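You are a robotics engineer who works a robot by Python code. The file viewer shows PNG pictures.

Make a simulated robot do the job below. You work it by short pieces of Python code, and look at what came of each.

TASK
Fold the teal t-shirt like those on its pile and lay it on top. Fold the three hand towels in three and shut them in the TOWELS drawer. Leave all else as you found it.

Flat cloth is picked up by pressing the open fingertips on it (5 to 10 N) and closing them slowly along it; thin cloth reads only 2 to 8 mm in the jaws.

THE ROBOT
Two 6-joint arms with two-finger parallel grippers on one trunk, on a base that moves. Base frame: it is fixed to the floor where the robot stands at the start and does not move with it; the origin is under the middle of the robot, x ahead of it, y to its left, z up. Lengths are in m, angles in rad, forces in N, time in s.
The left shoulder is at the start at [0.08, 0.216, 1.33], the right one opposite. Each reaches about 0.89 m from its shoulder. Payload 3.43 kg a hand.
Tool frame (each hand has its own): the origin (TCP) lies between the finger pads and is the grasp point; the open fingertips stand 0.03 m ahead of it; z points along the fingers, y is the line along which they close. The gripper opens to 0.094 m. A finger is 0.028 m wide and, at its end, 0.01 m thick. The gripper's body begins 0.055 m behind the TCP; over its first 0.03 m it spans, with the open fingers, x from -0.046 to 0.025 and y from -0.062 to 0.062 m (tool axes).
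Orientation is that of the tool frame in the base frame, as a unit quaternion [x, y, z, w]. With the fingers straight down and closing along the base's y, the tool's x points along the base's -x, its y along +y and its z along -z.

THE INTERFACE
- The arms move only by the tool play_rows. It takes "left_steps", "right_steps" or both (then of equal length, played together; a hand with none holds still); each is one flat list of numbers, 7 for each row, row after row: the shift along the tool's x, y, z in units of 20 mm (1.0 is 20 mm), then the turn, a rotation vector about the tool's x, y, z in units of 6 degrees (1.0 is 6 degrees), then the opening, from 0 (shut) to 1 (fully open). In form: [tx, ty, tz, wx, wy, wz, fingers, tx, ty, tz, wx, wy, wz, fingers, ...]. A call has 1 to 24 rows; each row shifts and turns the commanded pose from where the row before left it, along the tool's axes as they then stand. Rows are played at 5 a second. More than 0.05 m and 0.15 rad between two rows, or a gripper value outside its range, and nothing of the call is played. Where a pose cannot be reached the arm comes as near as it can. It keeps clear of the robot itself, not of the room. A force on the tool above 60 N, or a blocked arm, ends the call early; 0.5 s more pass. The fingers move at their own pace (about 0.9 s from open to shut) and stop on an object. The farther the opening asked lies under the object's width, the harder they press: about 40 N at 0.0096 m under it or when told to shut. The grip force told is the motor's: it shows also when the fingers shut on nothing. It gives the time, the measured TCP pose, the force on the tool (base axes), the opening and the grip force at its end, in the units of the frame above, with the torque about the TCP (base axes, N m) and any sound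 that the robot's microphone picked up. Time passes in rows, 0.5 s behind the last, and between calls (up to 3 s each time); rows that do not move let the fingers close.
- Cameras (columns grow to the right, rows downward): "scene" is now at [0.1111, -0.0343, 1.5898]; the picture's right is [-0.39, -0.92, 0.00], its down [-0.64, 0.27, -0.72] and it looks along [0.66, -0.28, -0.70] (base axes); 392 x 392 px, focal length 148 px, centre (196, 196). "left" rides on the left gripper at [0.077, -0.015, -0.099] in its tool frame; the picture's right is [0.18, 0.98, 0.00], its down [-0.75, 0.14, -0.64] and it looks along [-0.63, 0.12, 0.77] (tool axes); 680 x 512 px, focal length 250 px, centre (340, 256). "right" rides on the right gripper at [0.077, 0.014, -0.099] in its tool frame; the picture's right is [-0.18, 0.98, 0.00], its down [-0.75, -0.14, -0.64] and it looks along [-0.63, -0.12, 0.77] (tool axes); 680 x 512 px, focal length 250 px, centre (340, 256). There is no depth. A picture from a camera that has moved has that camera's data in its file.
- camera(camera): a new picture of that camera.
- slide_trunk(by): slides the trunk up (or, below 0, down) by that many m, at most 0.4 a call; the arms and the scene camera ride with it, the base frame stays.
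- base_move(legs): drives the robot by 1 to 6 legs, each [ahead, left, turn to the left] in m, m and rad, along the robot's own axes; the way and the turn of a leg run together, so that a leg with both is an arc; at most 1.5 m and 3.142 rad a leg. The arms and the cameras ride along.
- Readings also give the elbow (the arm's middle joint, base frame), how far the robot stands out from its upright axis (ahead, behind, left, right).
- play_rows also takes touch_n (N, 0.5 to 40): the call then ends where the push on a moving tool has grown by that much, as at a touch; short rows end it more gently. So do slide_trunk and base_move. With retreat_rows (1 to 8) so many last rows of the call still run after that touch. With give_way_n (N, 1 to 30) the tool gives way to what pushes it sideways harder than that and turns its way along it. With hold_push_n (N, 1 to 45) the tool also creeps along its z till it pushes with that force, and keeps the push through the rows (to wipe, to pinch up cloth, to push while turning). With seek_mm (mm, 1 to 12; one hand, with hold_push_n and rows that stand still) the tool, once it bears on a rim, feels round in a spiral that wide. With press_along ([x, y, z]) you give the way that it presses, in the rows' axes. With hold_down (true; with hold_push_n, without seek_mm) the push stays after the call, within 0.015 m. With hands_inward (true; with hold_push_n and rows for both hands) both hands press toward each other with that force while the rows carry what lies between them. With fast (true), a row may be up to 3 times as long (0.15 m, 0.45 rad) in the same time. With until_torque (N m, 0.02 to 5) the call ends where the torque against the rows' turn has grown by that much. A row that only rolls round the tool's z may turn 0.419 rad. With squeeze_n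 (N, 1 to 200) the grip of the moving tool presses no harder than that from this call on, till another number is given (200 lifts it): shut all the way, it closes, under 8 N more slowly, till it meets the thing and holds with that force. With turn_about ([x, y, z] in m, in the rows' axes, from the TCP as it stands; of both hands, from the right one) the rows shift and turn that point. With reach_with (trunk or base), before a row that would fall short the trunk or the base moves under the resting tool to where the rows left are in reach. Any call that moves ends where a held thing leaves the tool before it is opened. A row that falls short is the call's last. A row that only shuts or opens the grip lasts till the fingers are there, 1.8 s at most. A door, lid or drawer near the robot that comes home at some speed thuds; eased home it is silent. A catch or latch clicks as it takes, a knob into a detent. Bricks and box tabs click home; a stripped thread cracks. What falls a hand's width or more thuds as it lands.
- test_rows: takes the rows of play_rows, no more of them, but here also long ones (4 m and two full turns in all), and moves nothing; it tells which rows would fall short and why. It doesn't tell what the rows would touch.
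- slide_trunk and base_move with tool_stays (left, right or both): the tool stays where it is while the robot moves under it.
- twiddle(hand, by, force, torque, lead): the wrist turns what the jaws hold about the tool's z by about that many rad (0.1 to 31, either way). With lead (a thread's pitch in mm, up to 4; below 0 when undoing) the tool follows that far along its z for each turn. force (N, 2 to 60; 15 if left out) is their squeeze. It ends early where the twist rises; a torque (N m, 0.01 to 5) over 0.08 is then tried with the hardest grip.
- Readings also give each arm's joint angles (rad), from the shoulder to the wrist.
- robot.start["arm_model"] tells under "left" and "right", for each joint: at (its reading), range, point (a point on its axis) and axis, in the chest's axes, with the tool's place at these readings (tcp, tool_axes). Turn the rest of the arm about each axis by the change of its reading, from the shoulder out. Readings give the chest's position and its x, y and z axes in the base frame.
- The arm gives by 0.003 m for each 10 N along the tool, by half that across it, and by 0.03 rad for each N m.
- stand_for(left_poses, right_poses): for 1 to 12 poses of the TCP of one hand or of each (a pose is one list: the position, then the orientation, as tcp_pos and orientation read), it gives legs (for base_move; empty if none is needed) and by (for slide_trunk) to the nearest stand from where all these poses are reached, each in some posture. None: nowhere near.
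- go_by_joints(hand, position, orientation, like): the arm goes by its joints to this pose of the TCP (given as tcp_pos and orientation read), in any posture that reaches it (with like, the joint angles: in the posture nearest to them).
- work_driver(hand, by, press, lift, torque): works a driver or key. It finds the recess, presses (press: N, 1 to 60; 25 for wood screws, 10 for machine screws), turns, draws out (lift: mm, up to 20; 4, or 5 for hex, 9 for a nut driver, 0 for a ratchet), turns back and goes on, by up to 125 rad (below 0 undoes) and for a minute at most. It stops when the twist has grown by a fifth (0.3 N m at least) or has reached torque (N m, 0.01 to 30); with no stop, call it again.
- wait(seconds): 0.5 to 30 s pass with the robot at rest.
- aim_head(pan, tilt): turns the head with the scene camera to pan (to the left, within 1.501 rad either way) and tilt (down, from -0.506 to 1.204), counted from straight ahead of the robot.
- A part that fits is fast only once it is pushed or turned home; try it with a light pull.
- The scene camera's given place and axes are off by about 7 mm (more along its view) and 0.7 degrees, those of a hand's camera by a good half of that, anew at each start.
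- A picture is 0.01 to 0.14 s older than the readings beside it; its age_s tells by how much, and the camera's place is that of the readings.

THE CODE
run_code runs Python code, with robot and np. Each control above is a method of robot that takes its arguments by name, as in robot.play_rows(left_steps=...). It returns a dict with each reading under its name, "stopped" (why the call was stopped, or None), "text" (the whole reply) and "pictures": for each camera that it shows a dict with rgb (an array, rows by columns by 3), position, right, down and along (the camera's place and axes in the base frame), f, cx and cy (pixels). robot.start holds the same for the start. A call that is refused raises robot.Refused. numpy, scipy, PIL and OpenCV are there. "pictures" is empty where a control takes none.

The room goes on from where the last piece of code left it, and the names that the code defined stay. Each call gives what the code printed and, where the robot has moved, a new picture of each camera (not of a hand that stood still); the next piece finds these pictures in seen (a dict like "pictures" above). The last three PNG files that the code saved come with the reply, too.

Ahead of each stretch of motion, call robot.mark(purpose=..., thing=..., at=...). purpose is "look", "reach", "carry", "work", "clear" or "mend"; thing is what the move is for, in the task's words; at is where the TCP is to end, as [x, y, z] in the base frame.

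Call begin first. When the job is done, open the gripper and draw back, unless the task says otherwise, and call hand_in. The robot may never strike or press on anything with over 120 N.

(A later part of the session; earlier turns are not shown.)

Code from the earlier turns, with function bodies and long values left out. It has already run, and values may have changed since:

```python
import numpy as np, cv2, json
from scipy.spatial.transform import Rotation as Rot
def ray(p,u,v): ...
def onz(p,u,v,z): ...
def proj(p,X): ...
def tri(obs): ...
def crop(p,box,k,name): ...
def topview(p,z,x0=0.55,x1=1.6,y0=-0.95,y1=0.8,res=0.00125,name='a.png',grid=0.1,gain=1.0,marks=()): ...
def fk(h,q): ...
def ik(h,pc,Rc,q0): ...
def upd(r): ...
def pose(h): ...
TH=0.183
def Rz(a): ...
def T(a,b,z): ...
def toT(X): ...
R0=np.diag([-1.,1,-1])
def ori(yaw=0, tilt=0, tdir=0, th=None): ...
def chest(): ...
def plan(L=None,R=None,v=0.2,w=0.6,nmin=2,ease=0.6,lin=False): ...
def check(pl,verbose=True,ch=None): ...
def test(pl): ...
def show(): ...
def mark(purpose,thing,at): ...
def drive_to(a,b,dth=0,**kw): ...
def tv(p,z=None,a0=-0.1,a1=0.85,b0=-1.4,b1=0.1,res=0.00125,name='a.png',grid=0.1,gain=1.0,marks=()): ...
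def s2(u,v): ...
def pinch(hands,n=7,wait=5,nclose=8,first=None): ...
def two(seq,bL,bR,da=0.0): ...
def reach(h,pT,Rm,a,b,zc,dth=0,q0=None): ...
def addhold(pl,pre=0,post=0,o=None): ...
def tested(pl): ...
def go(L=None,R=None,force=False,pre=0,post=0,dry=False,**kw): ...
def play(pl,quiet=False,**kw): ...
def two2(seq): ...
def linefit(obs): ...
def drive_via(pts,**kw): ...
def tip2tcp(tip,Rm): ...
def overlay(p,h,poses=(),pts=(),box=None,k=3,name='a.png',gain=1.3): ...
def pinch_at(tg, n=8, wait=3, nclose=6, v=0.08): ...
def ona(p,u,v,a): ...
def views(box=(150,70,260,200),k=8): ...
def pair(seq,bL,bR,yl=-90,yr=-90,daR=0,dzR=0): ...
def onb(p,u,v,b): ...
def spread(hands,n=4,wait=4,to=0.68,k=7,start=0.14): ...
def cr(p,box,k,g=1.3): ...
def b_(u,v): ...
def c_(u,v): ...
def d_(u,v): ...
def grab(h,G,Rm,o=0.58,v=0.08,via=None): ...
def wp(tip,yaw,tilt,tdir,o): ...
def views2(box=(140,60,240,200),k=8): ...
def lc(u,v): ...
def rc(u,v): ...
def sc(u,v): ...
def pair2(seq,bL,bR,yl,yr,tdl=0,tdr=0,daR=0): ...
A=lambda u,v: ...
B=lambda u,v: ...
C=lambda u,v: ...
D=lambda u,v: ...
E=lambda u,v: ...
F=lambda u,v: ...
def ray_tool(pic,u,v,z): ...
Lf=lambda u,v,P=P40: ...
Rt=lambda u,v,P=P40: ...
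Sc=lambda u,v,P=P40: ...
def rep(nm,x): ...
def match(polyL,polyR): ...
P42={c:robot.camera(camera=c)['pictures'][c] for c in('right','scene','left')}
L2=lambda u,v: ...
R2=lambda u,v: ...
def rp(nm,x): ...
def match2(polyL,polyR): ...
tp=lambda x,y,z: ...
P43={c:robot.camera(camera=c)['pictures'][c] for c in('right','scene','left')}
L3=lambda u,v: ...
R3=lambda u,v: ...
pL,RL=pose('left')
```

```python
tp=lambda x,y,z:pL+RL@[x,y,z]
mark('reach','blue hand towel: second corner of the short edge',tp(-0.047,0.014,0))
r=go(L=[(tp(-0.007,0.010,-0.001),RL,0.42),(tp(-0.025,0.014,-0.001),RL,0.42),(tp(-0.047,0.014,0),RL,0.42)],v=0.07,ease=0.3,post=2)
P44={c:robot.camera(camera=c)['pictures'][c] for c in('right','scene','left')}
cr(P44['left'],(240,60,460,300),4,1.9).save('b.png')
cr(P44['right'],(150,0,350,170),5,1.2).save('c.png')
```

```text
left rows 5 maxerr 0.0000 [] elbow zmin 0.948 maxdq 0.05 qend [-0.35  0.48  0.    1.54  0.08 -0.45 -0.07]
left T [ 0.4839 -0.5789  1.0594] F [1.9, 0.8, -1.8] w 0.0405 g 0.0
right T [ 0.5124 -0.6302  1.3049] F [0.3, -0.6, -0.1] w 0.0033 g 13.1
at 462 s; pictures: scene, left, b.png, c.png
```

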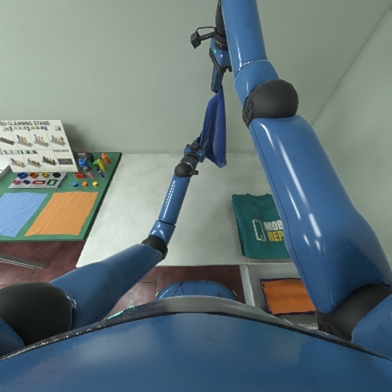

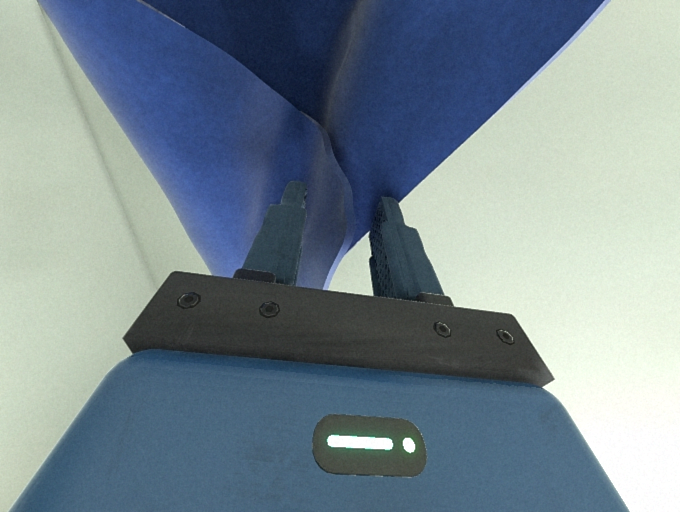

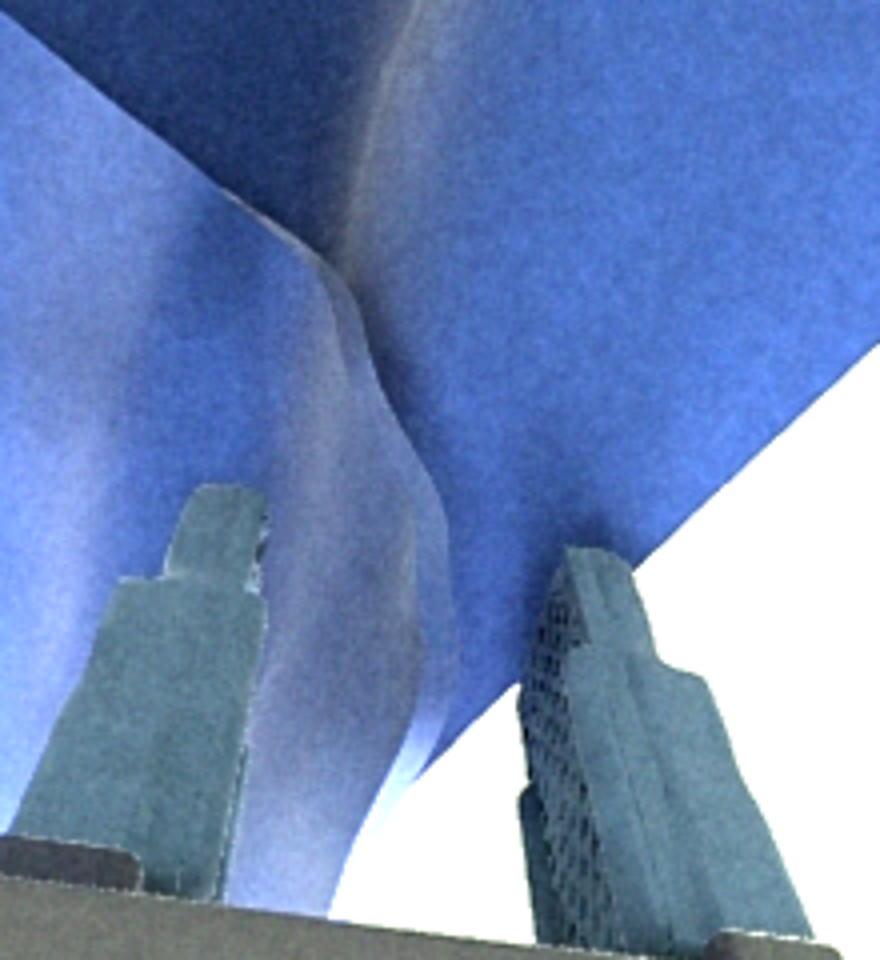

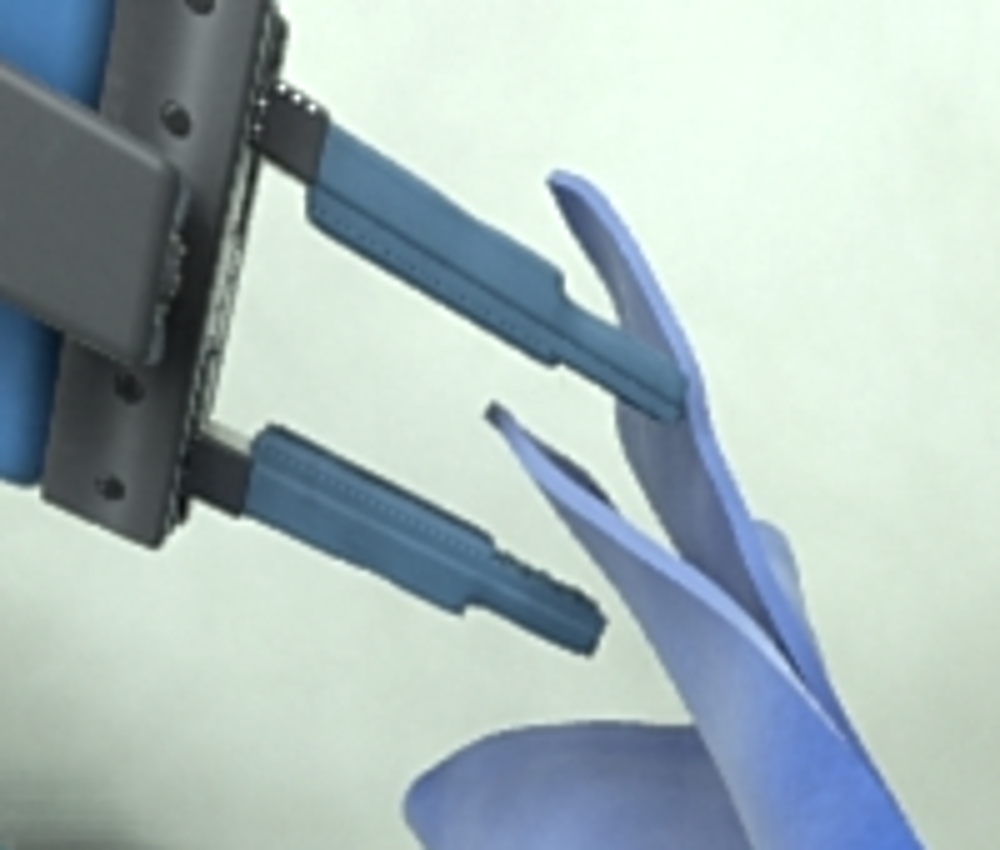

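```python
rows=np.array([[0,0.05,0.02,0,0,0,0.28],[0,0.05,0.02,0,0,0,0.14],[0,0.05,0.02,0,0,0,0.0],[0,0,0,0,0,0,0]],float)
r=play({'left':dict(rows=rows)})
P45={c:robot.camera(camera=c)['pictures'][c] for c in('right','scene','left')}
cr(P45['left'],(240,60,460,300),4,1.9).save('b.png')
cr(P45['right'],(150,0,350,170),5,1.2).save('c.png')
```

```text
left T [ 0.4862 -0.5766  1.0589] F [2.7, 1.5, -2.0] w 0.0068 g 40.4
right T [ 0.5124 -0.6302  1.305 ] F [0.3, -0.6, -0.1] w 0.0033 g 12.9
at 463 s; pictures: scene, left, b.png, c.png
```

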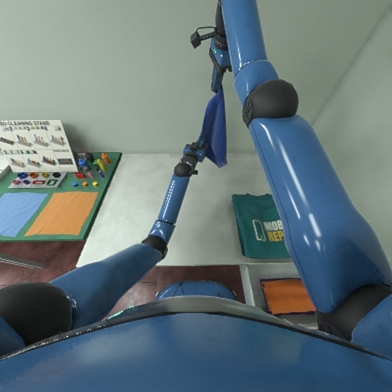

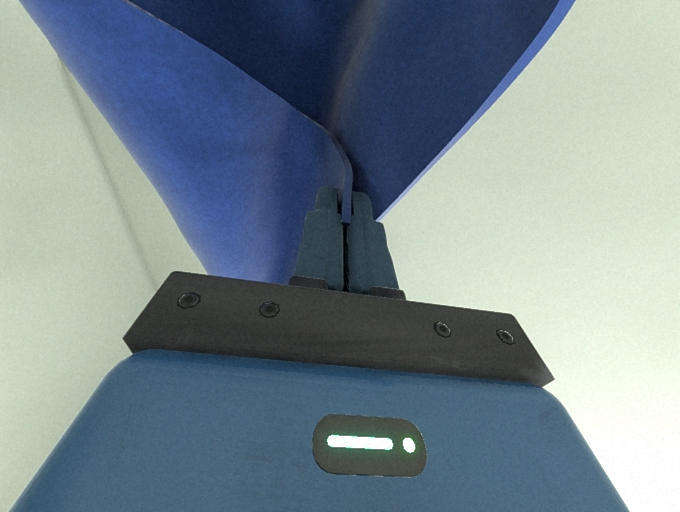

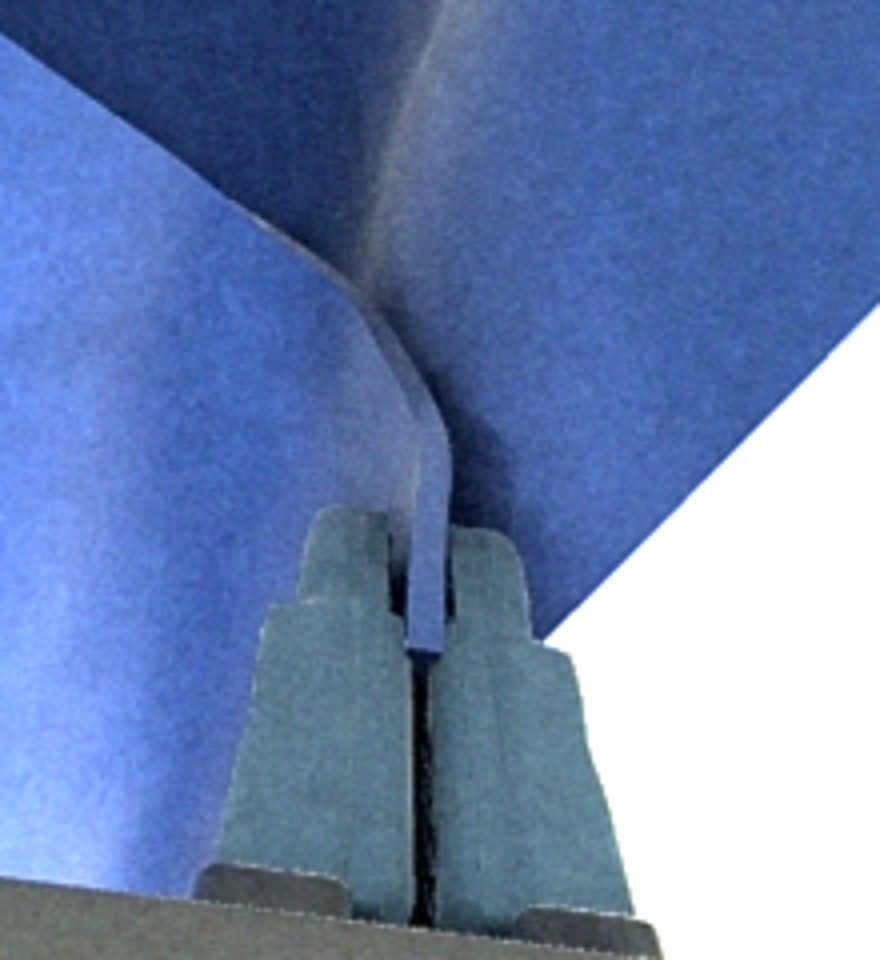

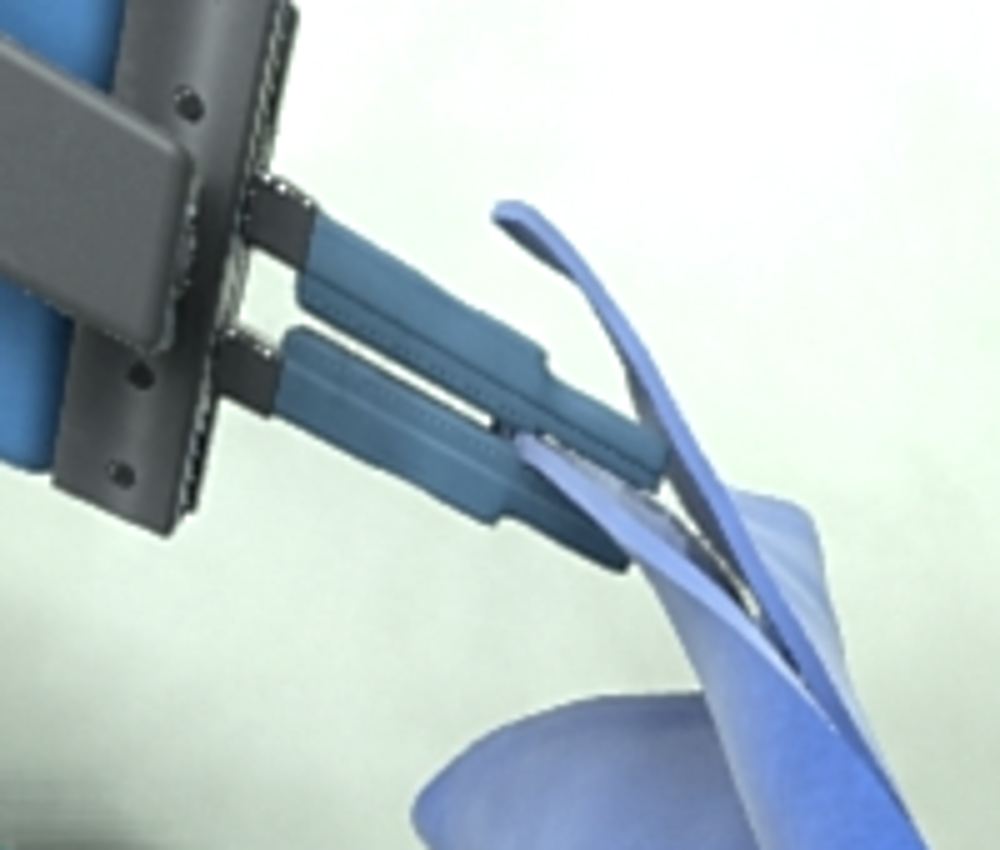

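```python
def oriS(t,s,yaw=-90):
    return Rz(TH)@Rot.from_euler('y',-t,degrees=True).as_matrix()@Rot.from_euler('x',s,degrees=True).as_matrix()@Rz(np.radians(yaw))@R0
print(np.round(oriS(50,0)-ori(-90,50,0),3).max())
def pairS(seq,bL,bR):
    # seq: left fingertip (a,z,tilt,opening, right lean, right offset up the sheet)
    Ls=[];Rs=[]
    for a,z,t,o,s,u in seq:
        Ls.append(wp((a,bL,z),-90,t,0,o))
        Rm=oriS(t,s);Rs.append((tip2tcp((a-u*np.sin(np.radians(t)),bR,z+u*np.cos(np.radians(t))),Rm),Rm,o))
    return dict(L=Ls,R=Rs)
bL,bR=-0.352,-0.594
fin=pairS([(0.45,1.215,50,0,45,0.02)],bL,bR)
wr=lambda tip,Rm:(tip2tcp(tip,Rm),Rm,0)
Ls=[(T(0.44,-0.553,1.078),ori(-28,86,-21),0),(T(0.415,-0.47,1.128),ori(-52,72,-15),0),(T(0.42,-0.392,1.192),ori(-76,58,-6),0)]+fin['L']
Rs=[wr((0.515,-0.622,1.273),oriS(24,10,-76)),wr((0.49,-0.61,1.262),oriS(36,24,-82)),wr((0.46,-0.60,1.245),oriS(45,37,-87))]+fin['R']
pl=plan(L=Ls,R=Rs,v=0.13)
d=[np.linalg.norm((pl['left']['P'][i]-0.014*pl['left']['R'][i][:,0])-(pl['right']['P'][i]+pl['right']['R'][i]@[0.011,0,0.03])) for i in range(len(pl['left']['P']))]
print(np.round(d,3))
print(go(L=Ls,R=Rs,v=0.13,dry=True))
```

```text
0.0
[0.21  0.209 0.207 0.204 0.2   0.196 0.193 0.19  0.189 0.187 0.186 0.188 0.191 0.195 0.202 0.21  0.216 0.22 ]
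left rows 17 maxerr 0.0000 [] elbow zmin 0.938 maxdq 0.13 qend [-0.04  0.94  0.    1.89 -0.04 -1.96 -1.55]
right rows 17 maxerr 0.0000 [] elbow zmin 1.068 maxdq 0.17 qend [-0.01  0.92  0.    1.76  0.8  -1.73  1.73]
True
at 465 s; pictures: scene
```

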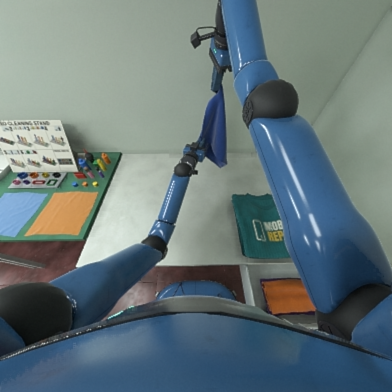

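```python
mark('work','spread the blue hand towel by its short edge',Ls[-1][0])
r=go(L=Ls,R=Rs,v=0.13,post=3)
P46={c:robot.camera(camera=c)['pictures'][c] for c in('right','scene','left')}
cr(P46['scene'],(130,60,270,200),6,1.4).save('a.png')
```

```text
left rows 17 maxerr 0.0000 [] elbow zmin 0.938 maxdq 0.13 qend [-0.04  0.94  0.    1.89 -0.04 -1.96 -1.55]
right rows 17 maxerr 0.0000 [] elbow zmin 1.068 maxdq 0.17 qend [-0.01  0.92  0.    1.76  0.8  -1.73  1.73]
left T [ 0.4254 -0.3526  1.2339] F [2.4, -3.6, -1.7] w 0.0066 g 39.7
right T [ 0.4176 -0.6134  1.2416] F [-3.9, 3.2, -2.9] w 0.0033 g 13.9
at 470 s; pictures: scene, right, left, a.png
```

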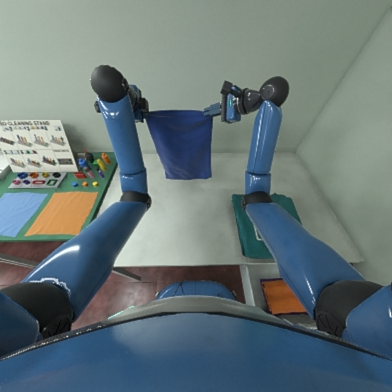

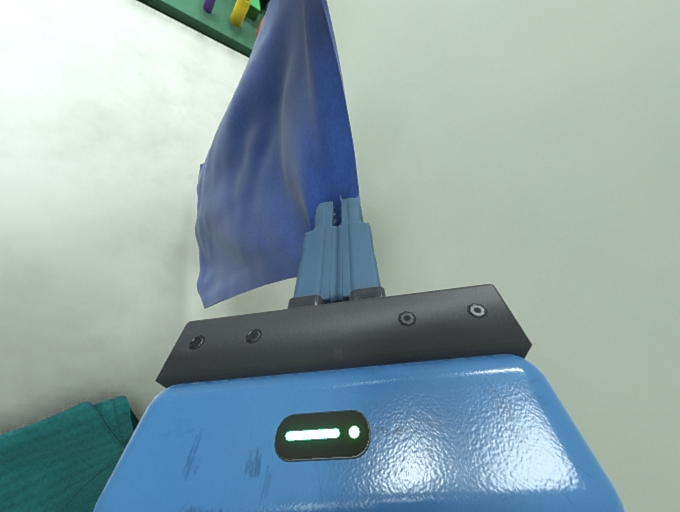

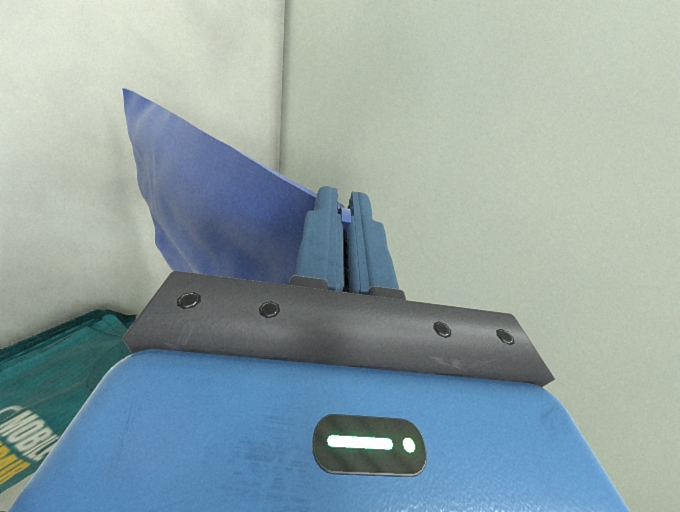

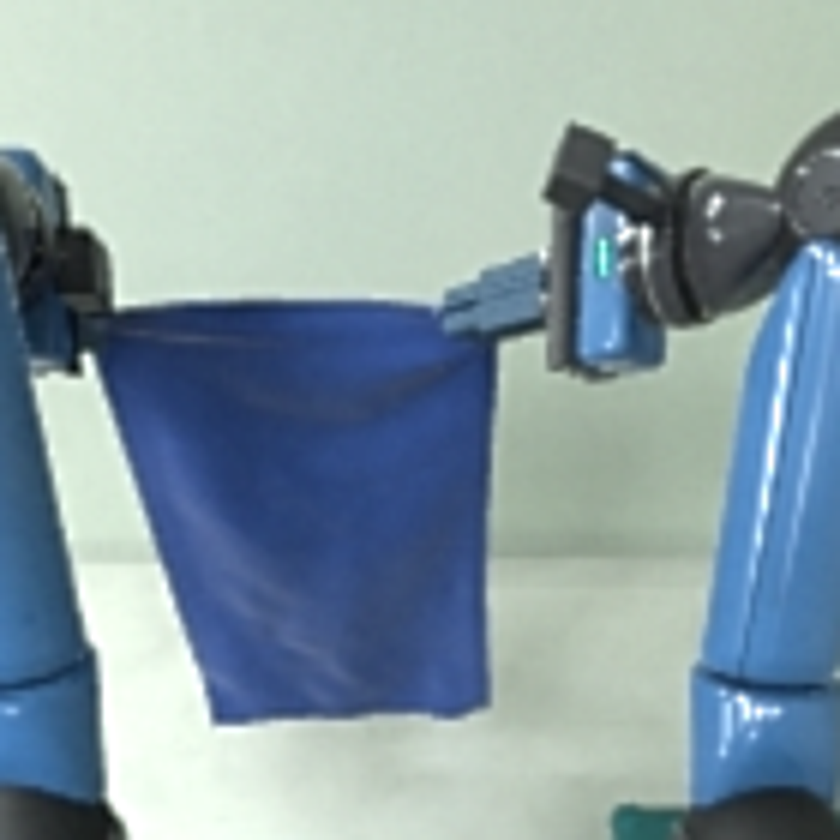

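```python
P47={c:robot.camera(camera=c)['pictures'][c] for c in('right','scene','left')}
cr(P47['scene'],(130,60,270,200),6,1.4).save('a.png')
cr(P47['left'],(100,60,400,300),3,1.2).save('b.png')
cr(P47['right'],(150,0,400,330),3,1.2).save('c.png')
```

```text
at 472 s; pictures: a.png, b.png, c.png
```

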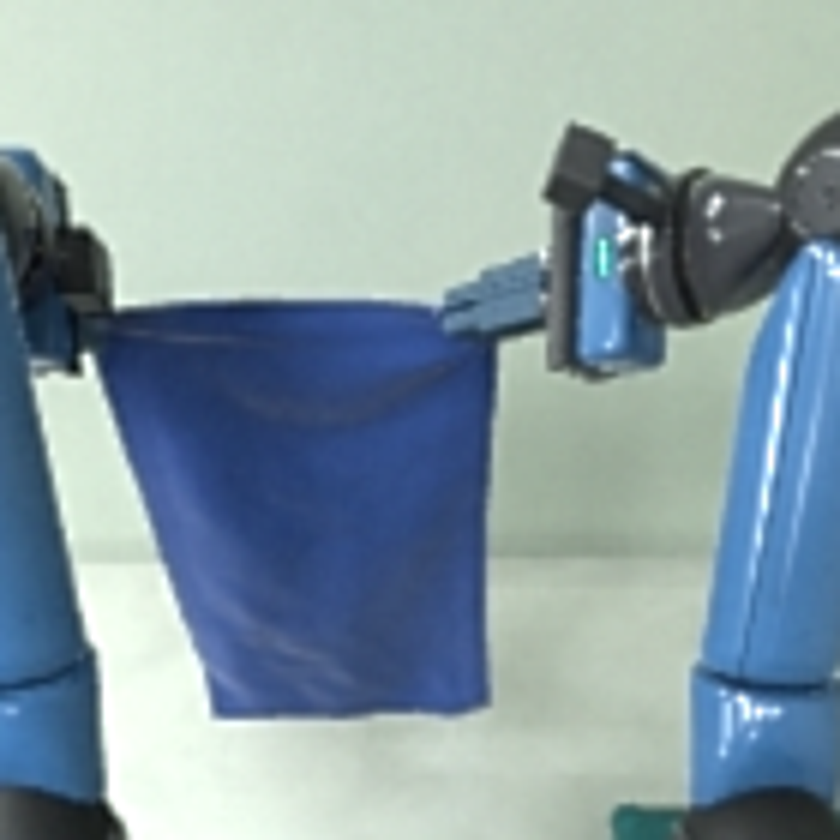

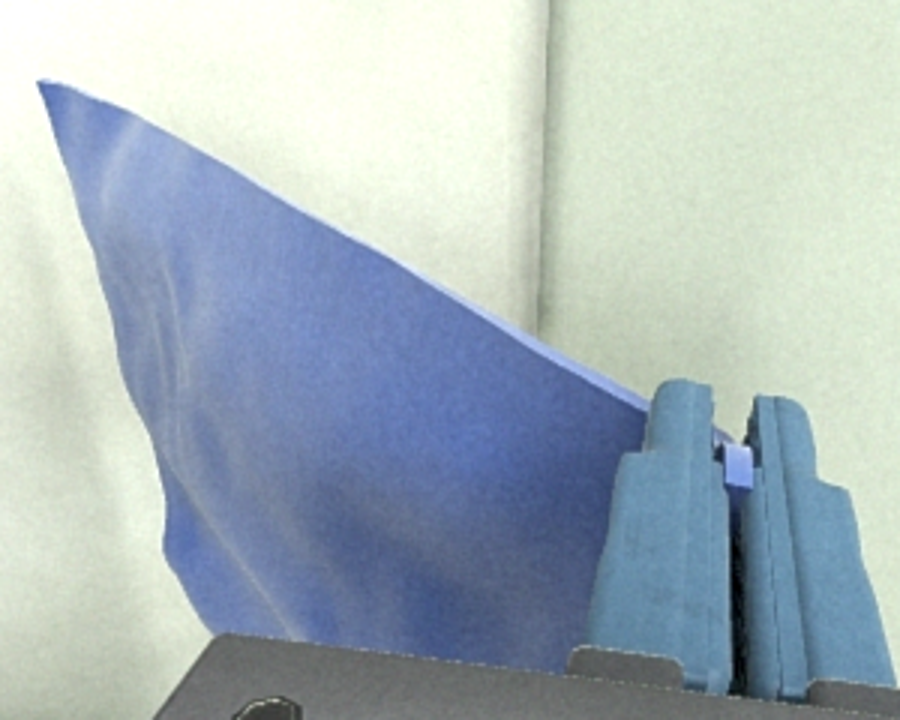

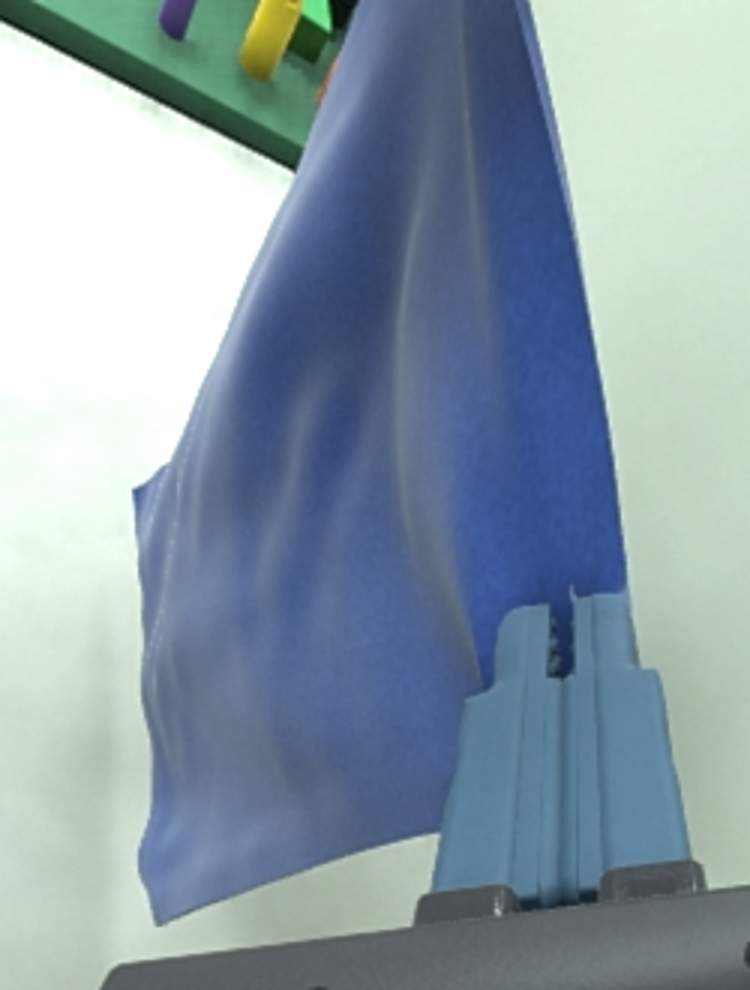

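```python
S4=lambda u,v:(P47['scene'],130+u/6,60+v/6);L4=lambda u,v:(P47['left'],100+u/3,60+v/3);R4=lambda u,v:(P47['right'],150+u/3,v/3)
for nm,x in dict(BL=[S4(212,717),L4(38,81),R4(133,488)],BR=[S4(490,705),R4(158,925)]).items():
    X,e=tri(x);print(nm,toT(X),np.round(e,1).tolist())
lay=[(0.447,1.187,50,0,45,0.02),(0.415,1.155,48,0,45,0.02),(0.27,1.012,41,0,45,0.02),(0.16,0.908,30,0,45,0.02),(0.134,0.884,26,0,45,0.02)]
print(go(**pairS(lay,bL,bR),v=0.15,dry=True))
```

```text
BL [ 0.4544 -0.3664  0.8343] [[0.6, 0.2], [2.2, -0.7], [-1.3, -1.6]]
BR [ 0.4453 -0.6416  0.861 ] [[-0.0, 0.0], [0.0, 0.1]]
left rows 18 maxerr 0.0022 [] elbow zmin 0.895 maxdq 0.08 qend [-0.1  -0.21  0.    2.57 -0.05 -1.9  -1.49]
right rows 18 maxerr 0.0000 [] elbow zmin 0.895 maxdq 0.08 qend [-0.01 -0.24  0.    2.42  0.79 -1.68  1.68]
True
at 472 s; pictures: scene
```

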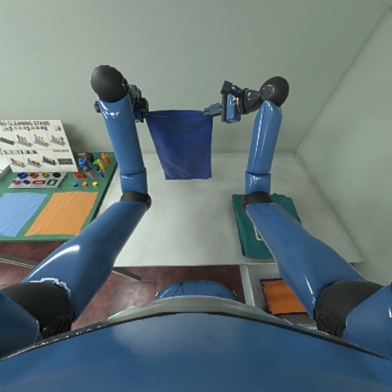

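```python
u=0.003
lay=[(0.449,1.187,50,0,45,u),(0.417,1.155,48,0,45,u),(0.272,1.012,41,0,45,u),(0.163,0.908,30,0,45,u),(0.137,0.884,26,0,45,u)]
kw=pairS(lay,bL,bR-0.003)
mark('work','lay the blue hand towel flat on the table',kw['L'][-1][0])
r=go(**kw,v=0.15)
P48={c:robot.camera(camera=c)['pictures'][c] for c in('right','scene','left')}
tv(P48['scene'],0.785,0.0,0.6,-0.8,-0.2,0.0008,'a.png',0.05,1.3)
tv(P48['left'],0.785,0.0,0.6,-0.8,-0.2,0.0008,'b.png',0.05,1.2)
tv(P48['right'],0.785,0.0,0.6,-0.8,-0.2,0.0008,'c.png',0.05,1.2)
```

```text
left rows 18 maxerr 0.0017 [] elbow zmin 0.896 maxdq 0.09 qend [-0.1  -0.21  0.    2.56 -0.05 -1.9  -1.49]
right rows 18 maxerr 0.0000 [] elbow zmin 0.895 maxdq 0.10 qend [ 0.01 -0.23  0.    2.36  0.79 -1.65  1.64]
left T [ 0.1261 -0.3533  0.9088] F [2.4, -5.1, -0.2] w 0.0066 g 40.2
right T [ 0.1256 -0.6188  0.9074] F [-2.5, 3.4, -0.7] w 0.0033 g 13.2
at 476 s; pictures: scene, right, left, a.png, b.png, c.png
```

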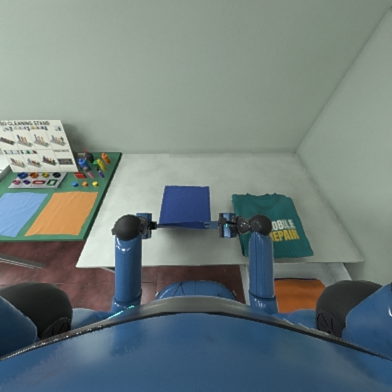

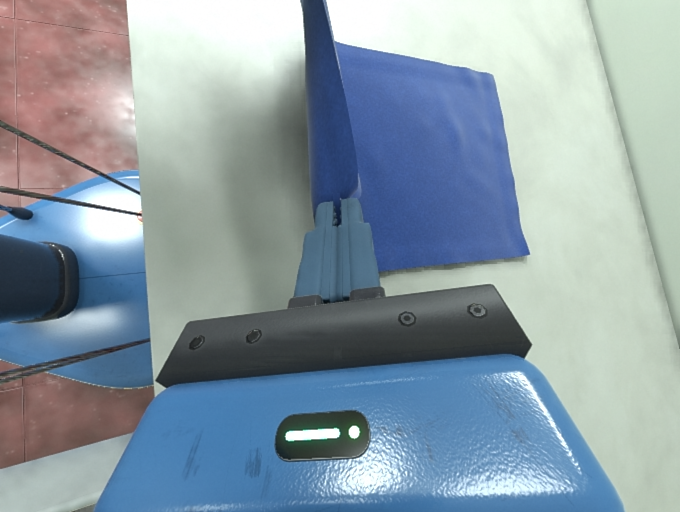

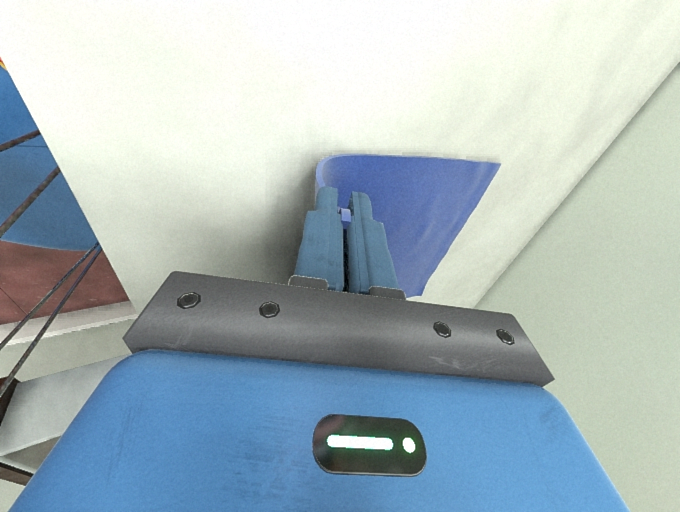

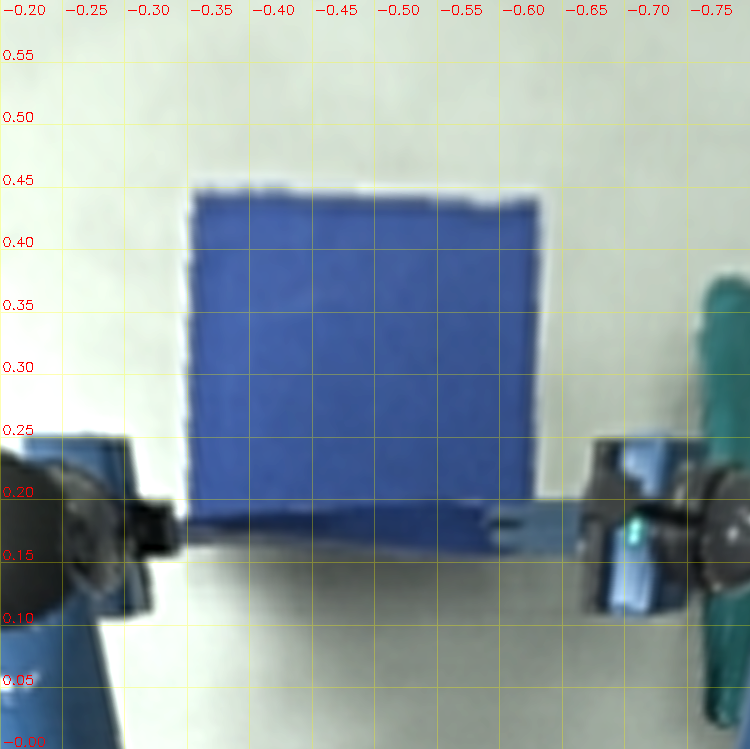

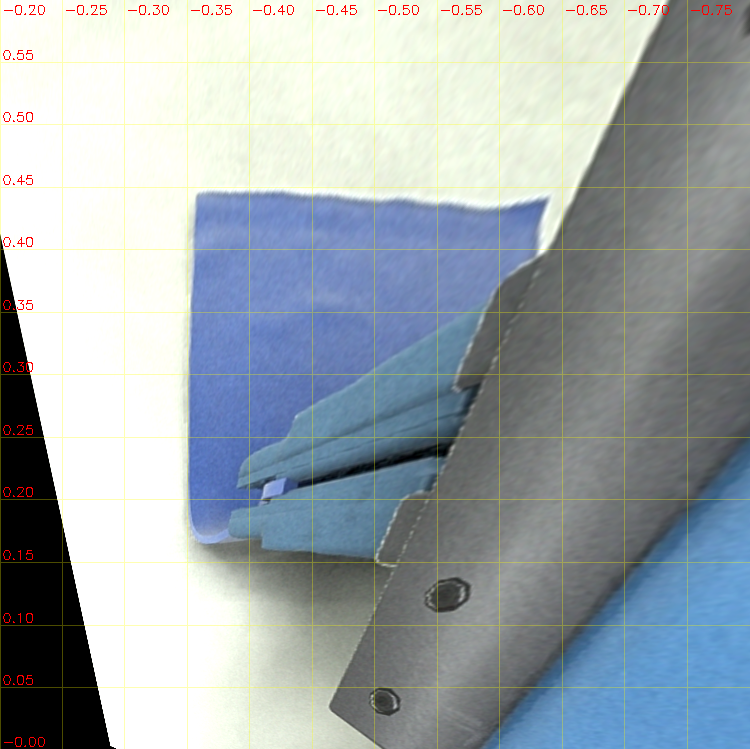

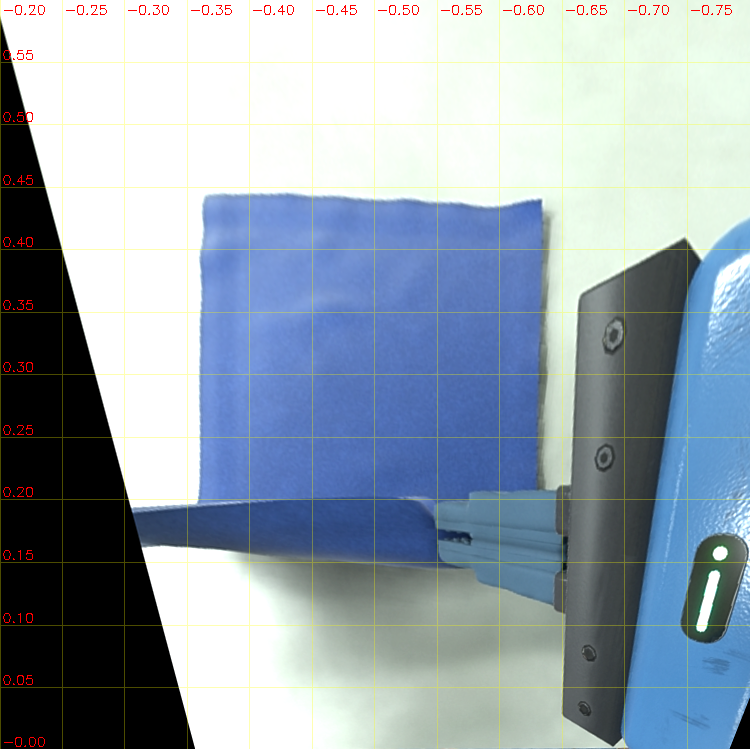

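```python
def pairS2(seq,dR=-0.010):
    Ls=[];Rs=[]
    for a,z,t,o,s,u,bl,br in seq:
        Ls.append(wp((a,bl,z),-90,t,0,o))
        Rm=oriS(t,s);Rs.append((tip2tcp((a+dR-u*np.sin(np.radians(t)),br,z+u*np.cos(np.radians(t))),Rm),Rm,o))
    return dict(L=Ls,R=Rs)
d=0.003
f1=[(0.178+d,0.876,25,0,44,0.003,-0.358,-0.603),(0.228+d,0.848,18,0,42,0.003,-0.366,-0.611),(0.254+d,0.816,11,0,40,0.003,-0.370,-0.615),(0.26+d,0.802,9,0,40,0.004,-0.370,-0.615)]
kw=pairS2(f1)
mark('work','fold the near third of the blue hand towel over',kw['L'][-1][0])
r=go(**kw,v=0.12)
P49={c:robot.camera(camera=c)['pictures'][c] for c in('right','scene','left')}
tv(P49['scene'],0.787,0.0,0.6,-0.8,-0.2,0.0008,'a.png',0.05,1.3)
tv(P49['left'],0.787,0.1,0.5,-0.7,-0.25,0.0006,'b.png',0.05,1.2)
tv(P49['right'],0.787,0.1,0.5,-0.7,-0.25,0.0006,'c.png',0.05,1.2)
```

```text
left rows 9 maxerr 0.0000 [] elbow zmin 0.896 maxdq 0.12 qend [-0.09  0.2   0.    1.87 -0.02 -1.92 -1.48]
right rows 9 maxerr 0.0000 [] elbow zmin 0.896 maxdq 0.11 qend [ 0.01  0.16  0.    1.77  0.71 -1.73  1.69]
left T [ 0.258  -0.3706  0.8319] F [2.1, -4.1, 0.0] w 0.0066 g 39.8
right T [ 0.2484 -0.6342  0.8294] F [-2.4, 5.6, 1.1] w 0.0033 g 14.1
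at 478 s; pictures: scene, right, left, a.png, b.png, c.png
```

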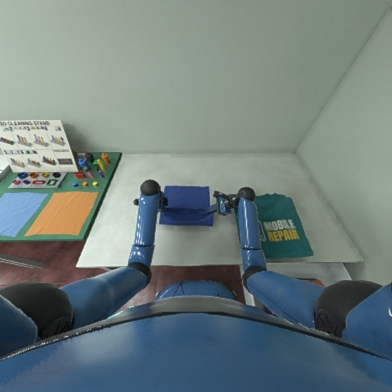

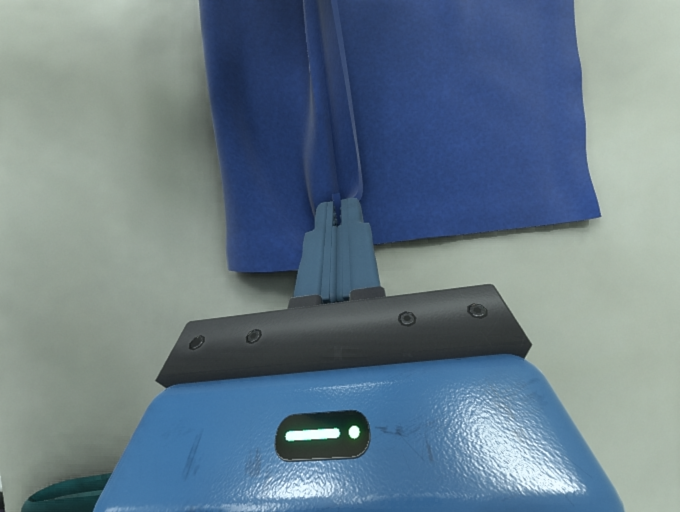

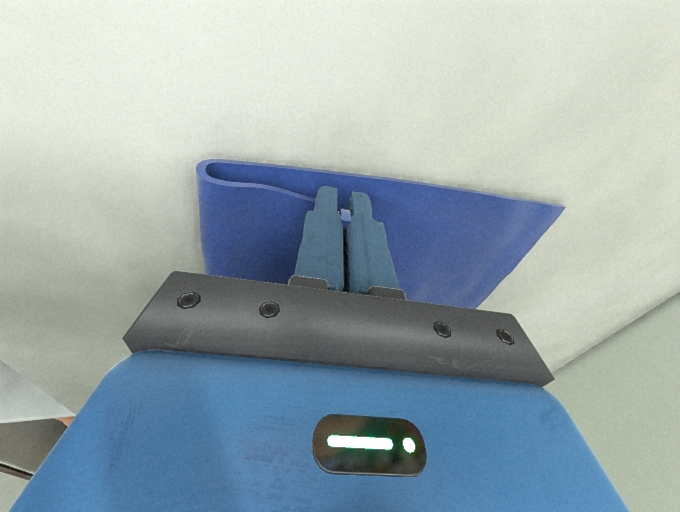

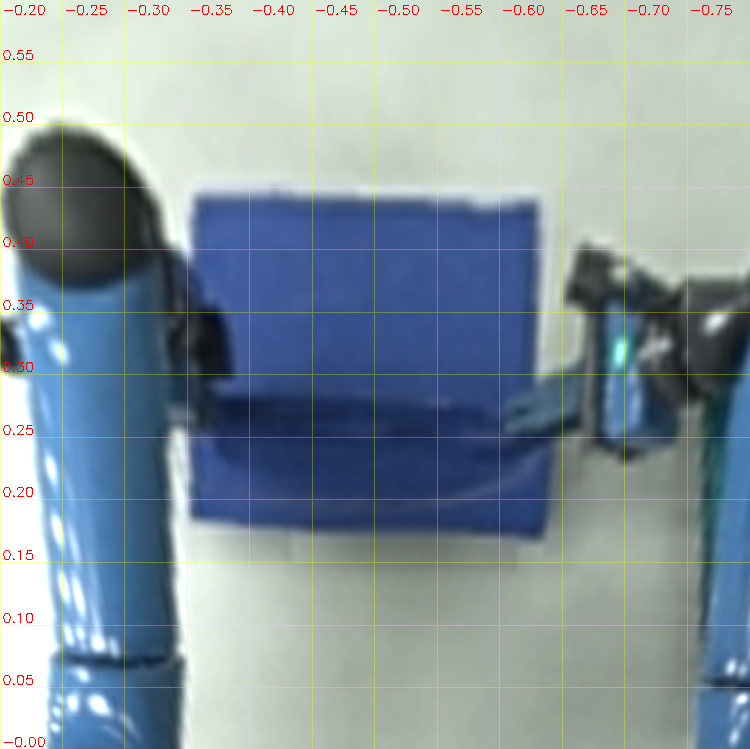

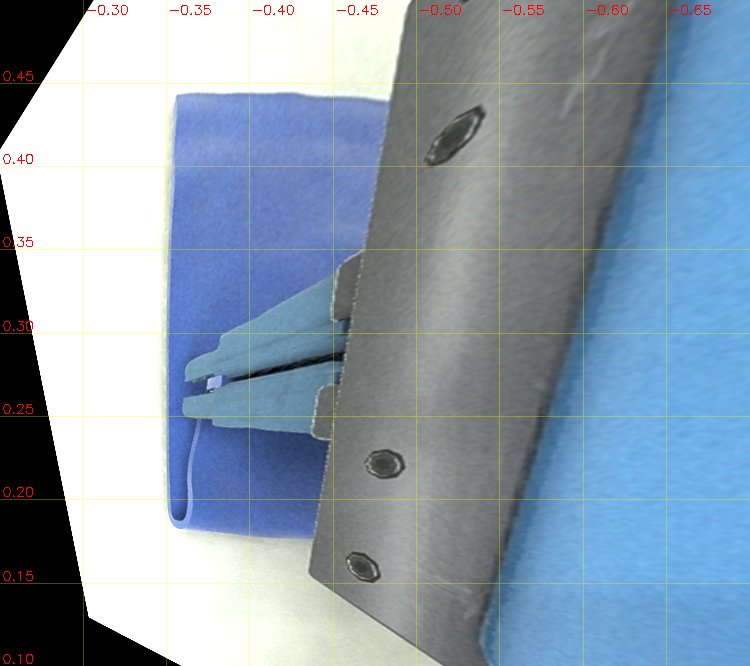

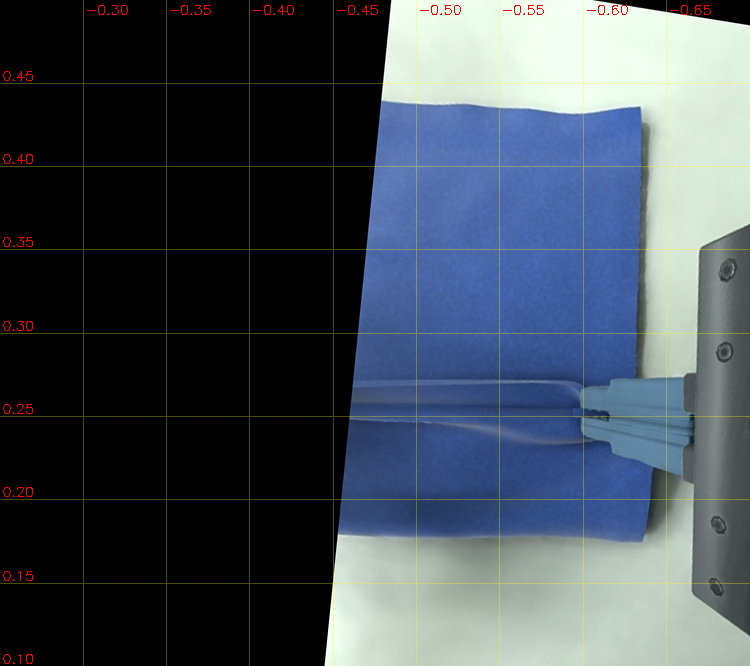

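```python
rel=[(0.247,0.801,10,0,40,0.004,-0.369,-0.615),(0.247,0.801,10,0.42,40,0.004,-0.369,-0.615),(0.285,0.800,5,0.42,34,0.004,-0.372,-0.613),(0.325,0.806,2,0.42,26,0.004,-0.374,-0.612),(0.375,0.835,0,0.4,12,0.0,-0.376,-0.612),(0.422,0.825,0,0.37,0,0.0,-0.378,-0.613)]
kw=pairS2(rel,dR=-0.009)
mark('work','fold the near third of the blue hand towel over',kw['L'][-1][0])
r=go(**kw,v=0.12)
P50={c:robot.camera(camera=c)['pictures'][c] for c in('right','scene','left')}
tv(P50['scene'],0.787,0.0,0.6,-0.8,-0.2,0.0008,'a.png',0.05,1.3)
tv(P50['left'],0.786,0.1,0.5,-0.7,-0.25,0.0006,'b.png',0.05,1.2)
tv(P50['right'],0.786,0.1,0.5,-0.7,-0.25,0.0006,'c.png',0.05,1.2)
```

```text
left rows 13 maxerr 0.0000 [] elbow zmin 0.907 maxdq 0.13 qend [-0.08  0.79  0.    0.99 -0.   -1.78 -1.49]
right rows 13 maxerr 0.0000 [] elbow zmin 0.903 maxdq 0.15 qend [-0.25  0.83  0.    0.92  0.   -1.75  1.81]
left T [ 0.422  -0.3769  0.8553] F [0.6, 0.7, -0.9] w 0.0337 g 0.0
right T [ 0.4144 -0.6151  0.8527] F [-0.1, 0.2, 0.9] w 0.0352 g 0.1
at 482 s; pictures: scene, right, left, a.png, b.png, c.png
```

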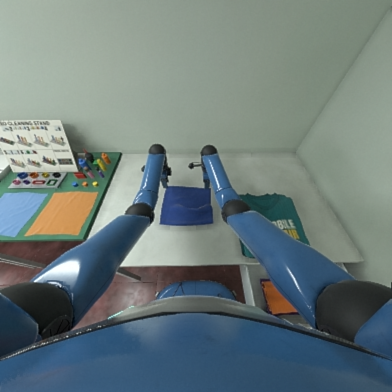

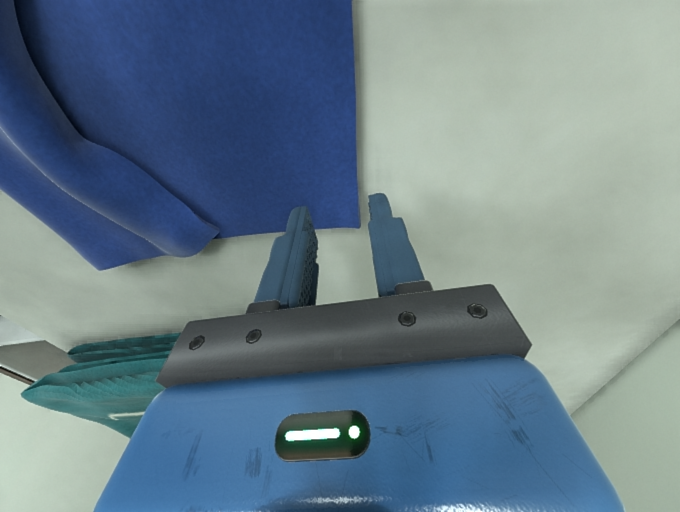

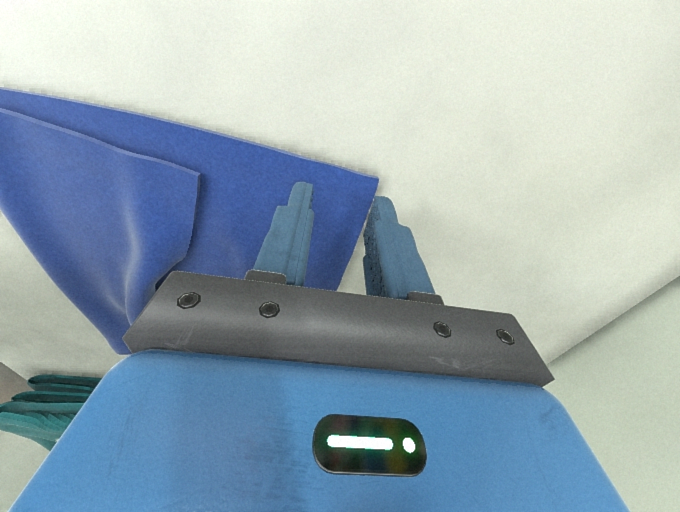

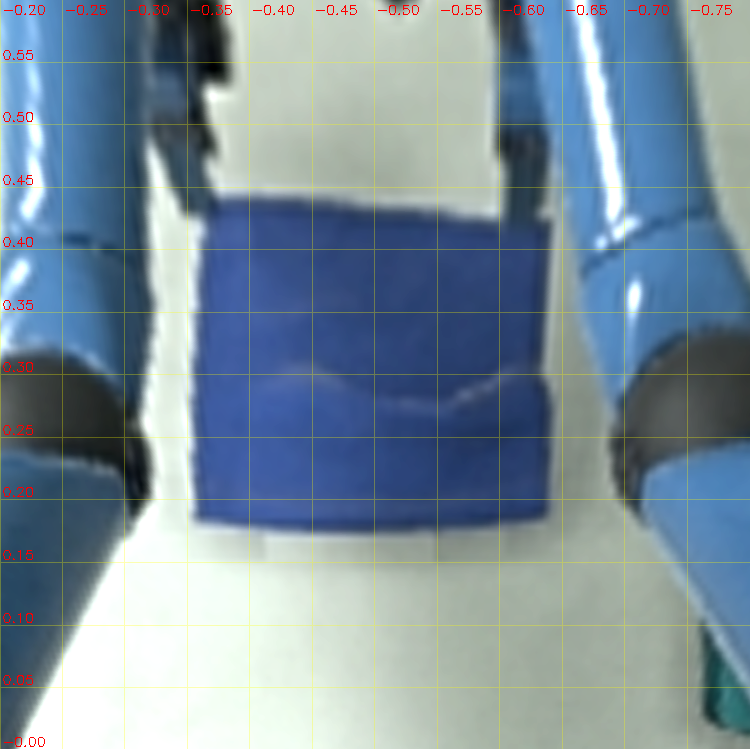

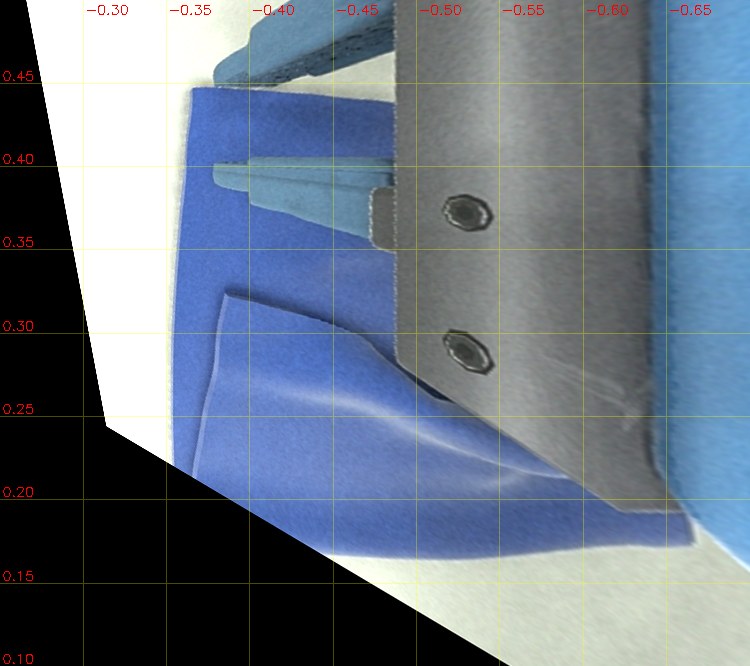

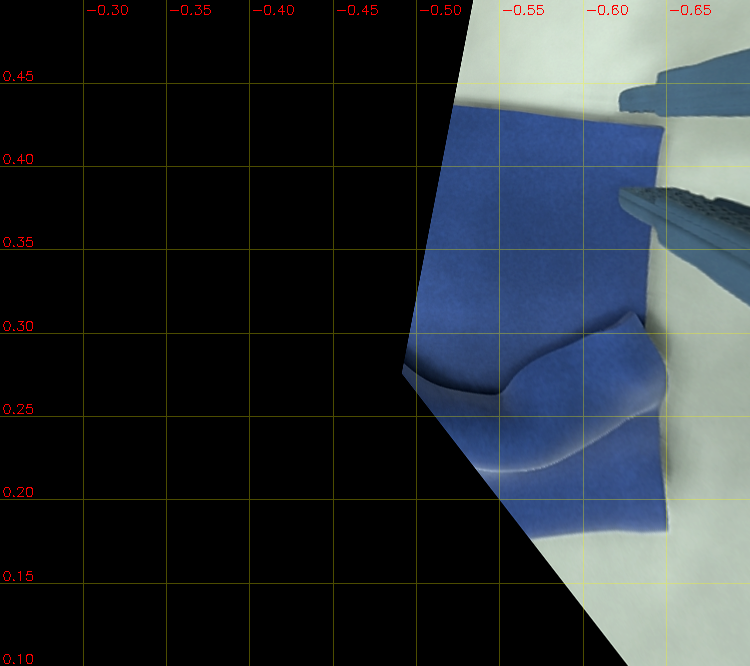

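```python
cr(P50['right'],(0,0,260,290),3.5,2.0).save('a.png')
cr(P50['left'],(0,80,240,370),3.5,1.5).save('b.png')
cr(P50['scene'],(150,175,225,235),12,2.0).save('c.png')
print(toT(P50['right']['position']),toT(P50['left']['position']),toT(P50['scene']['position']))
```

```text
[ 0.4294 -0.5362  0.9516] [ 0.4074 -0.2994  0.9555] [-0.1504 -0.5451  1.5055]
at 482 s; pictures: a.png, b.png, c.png
```

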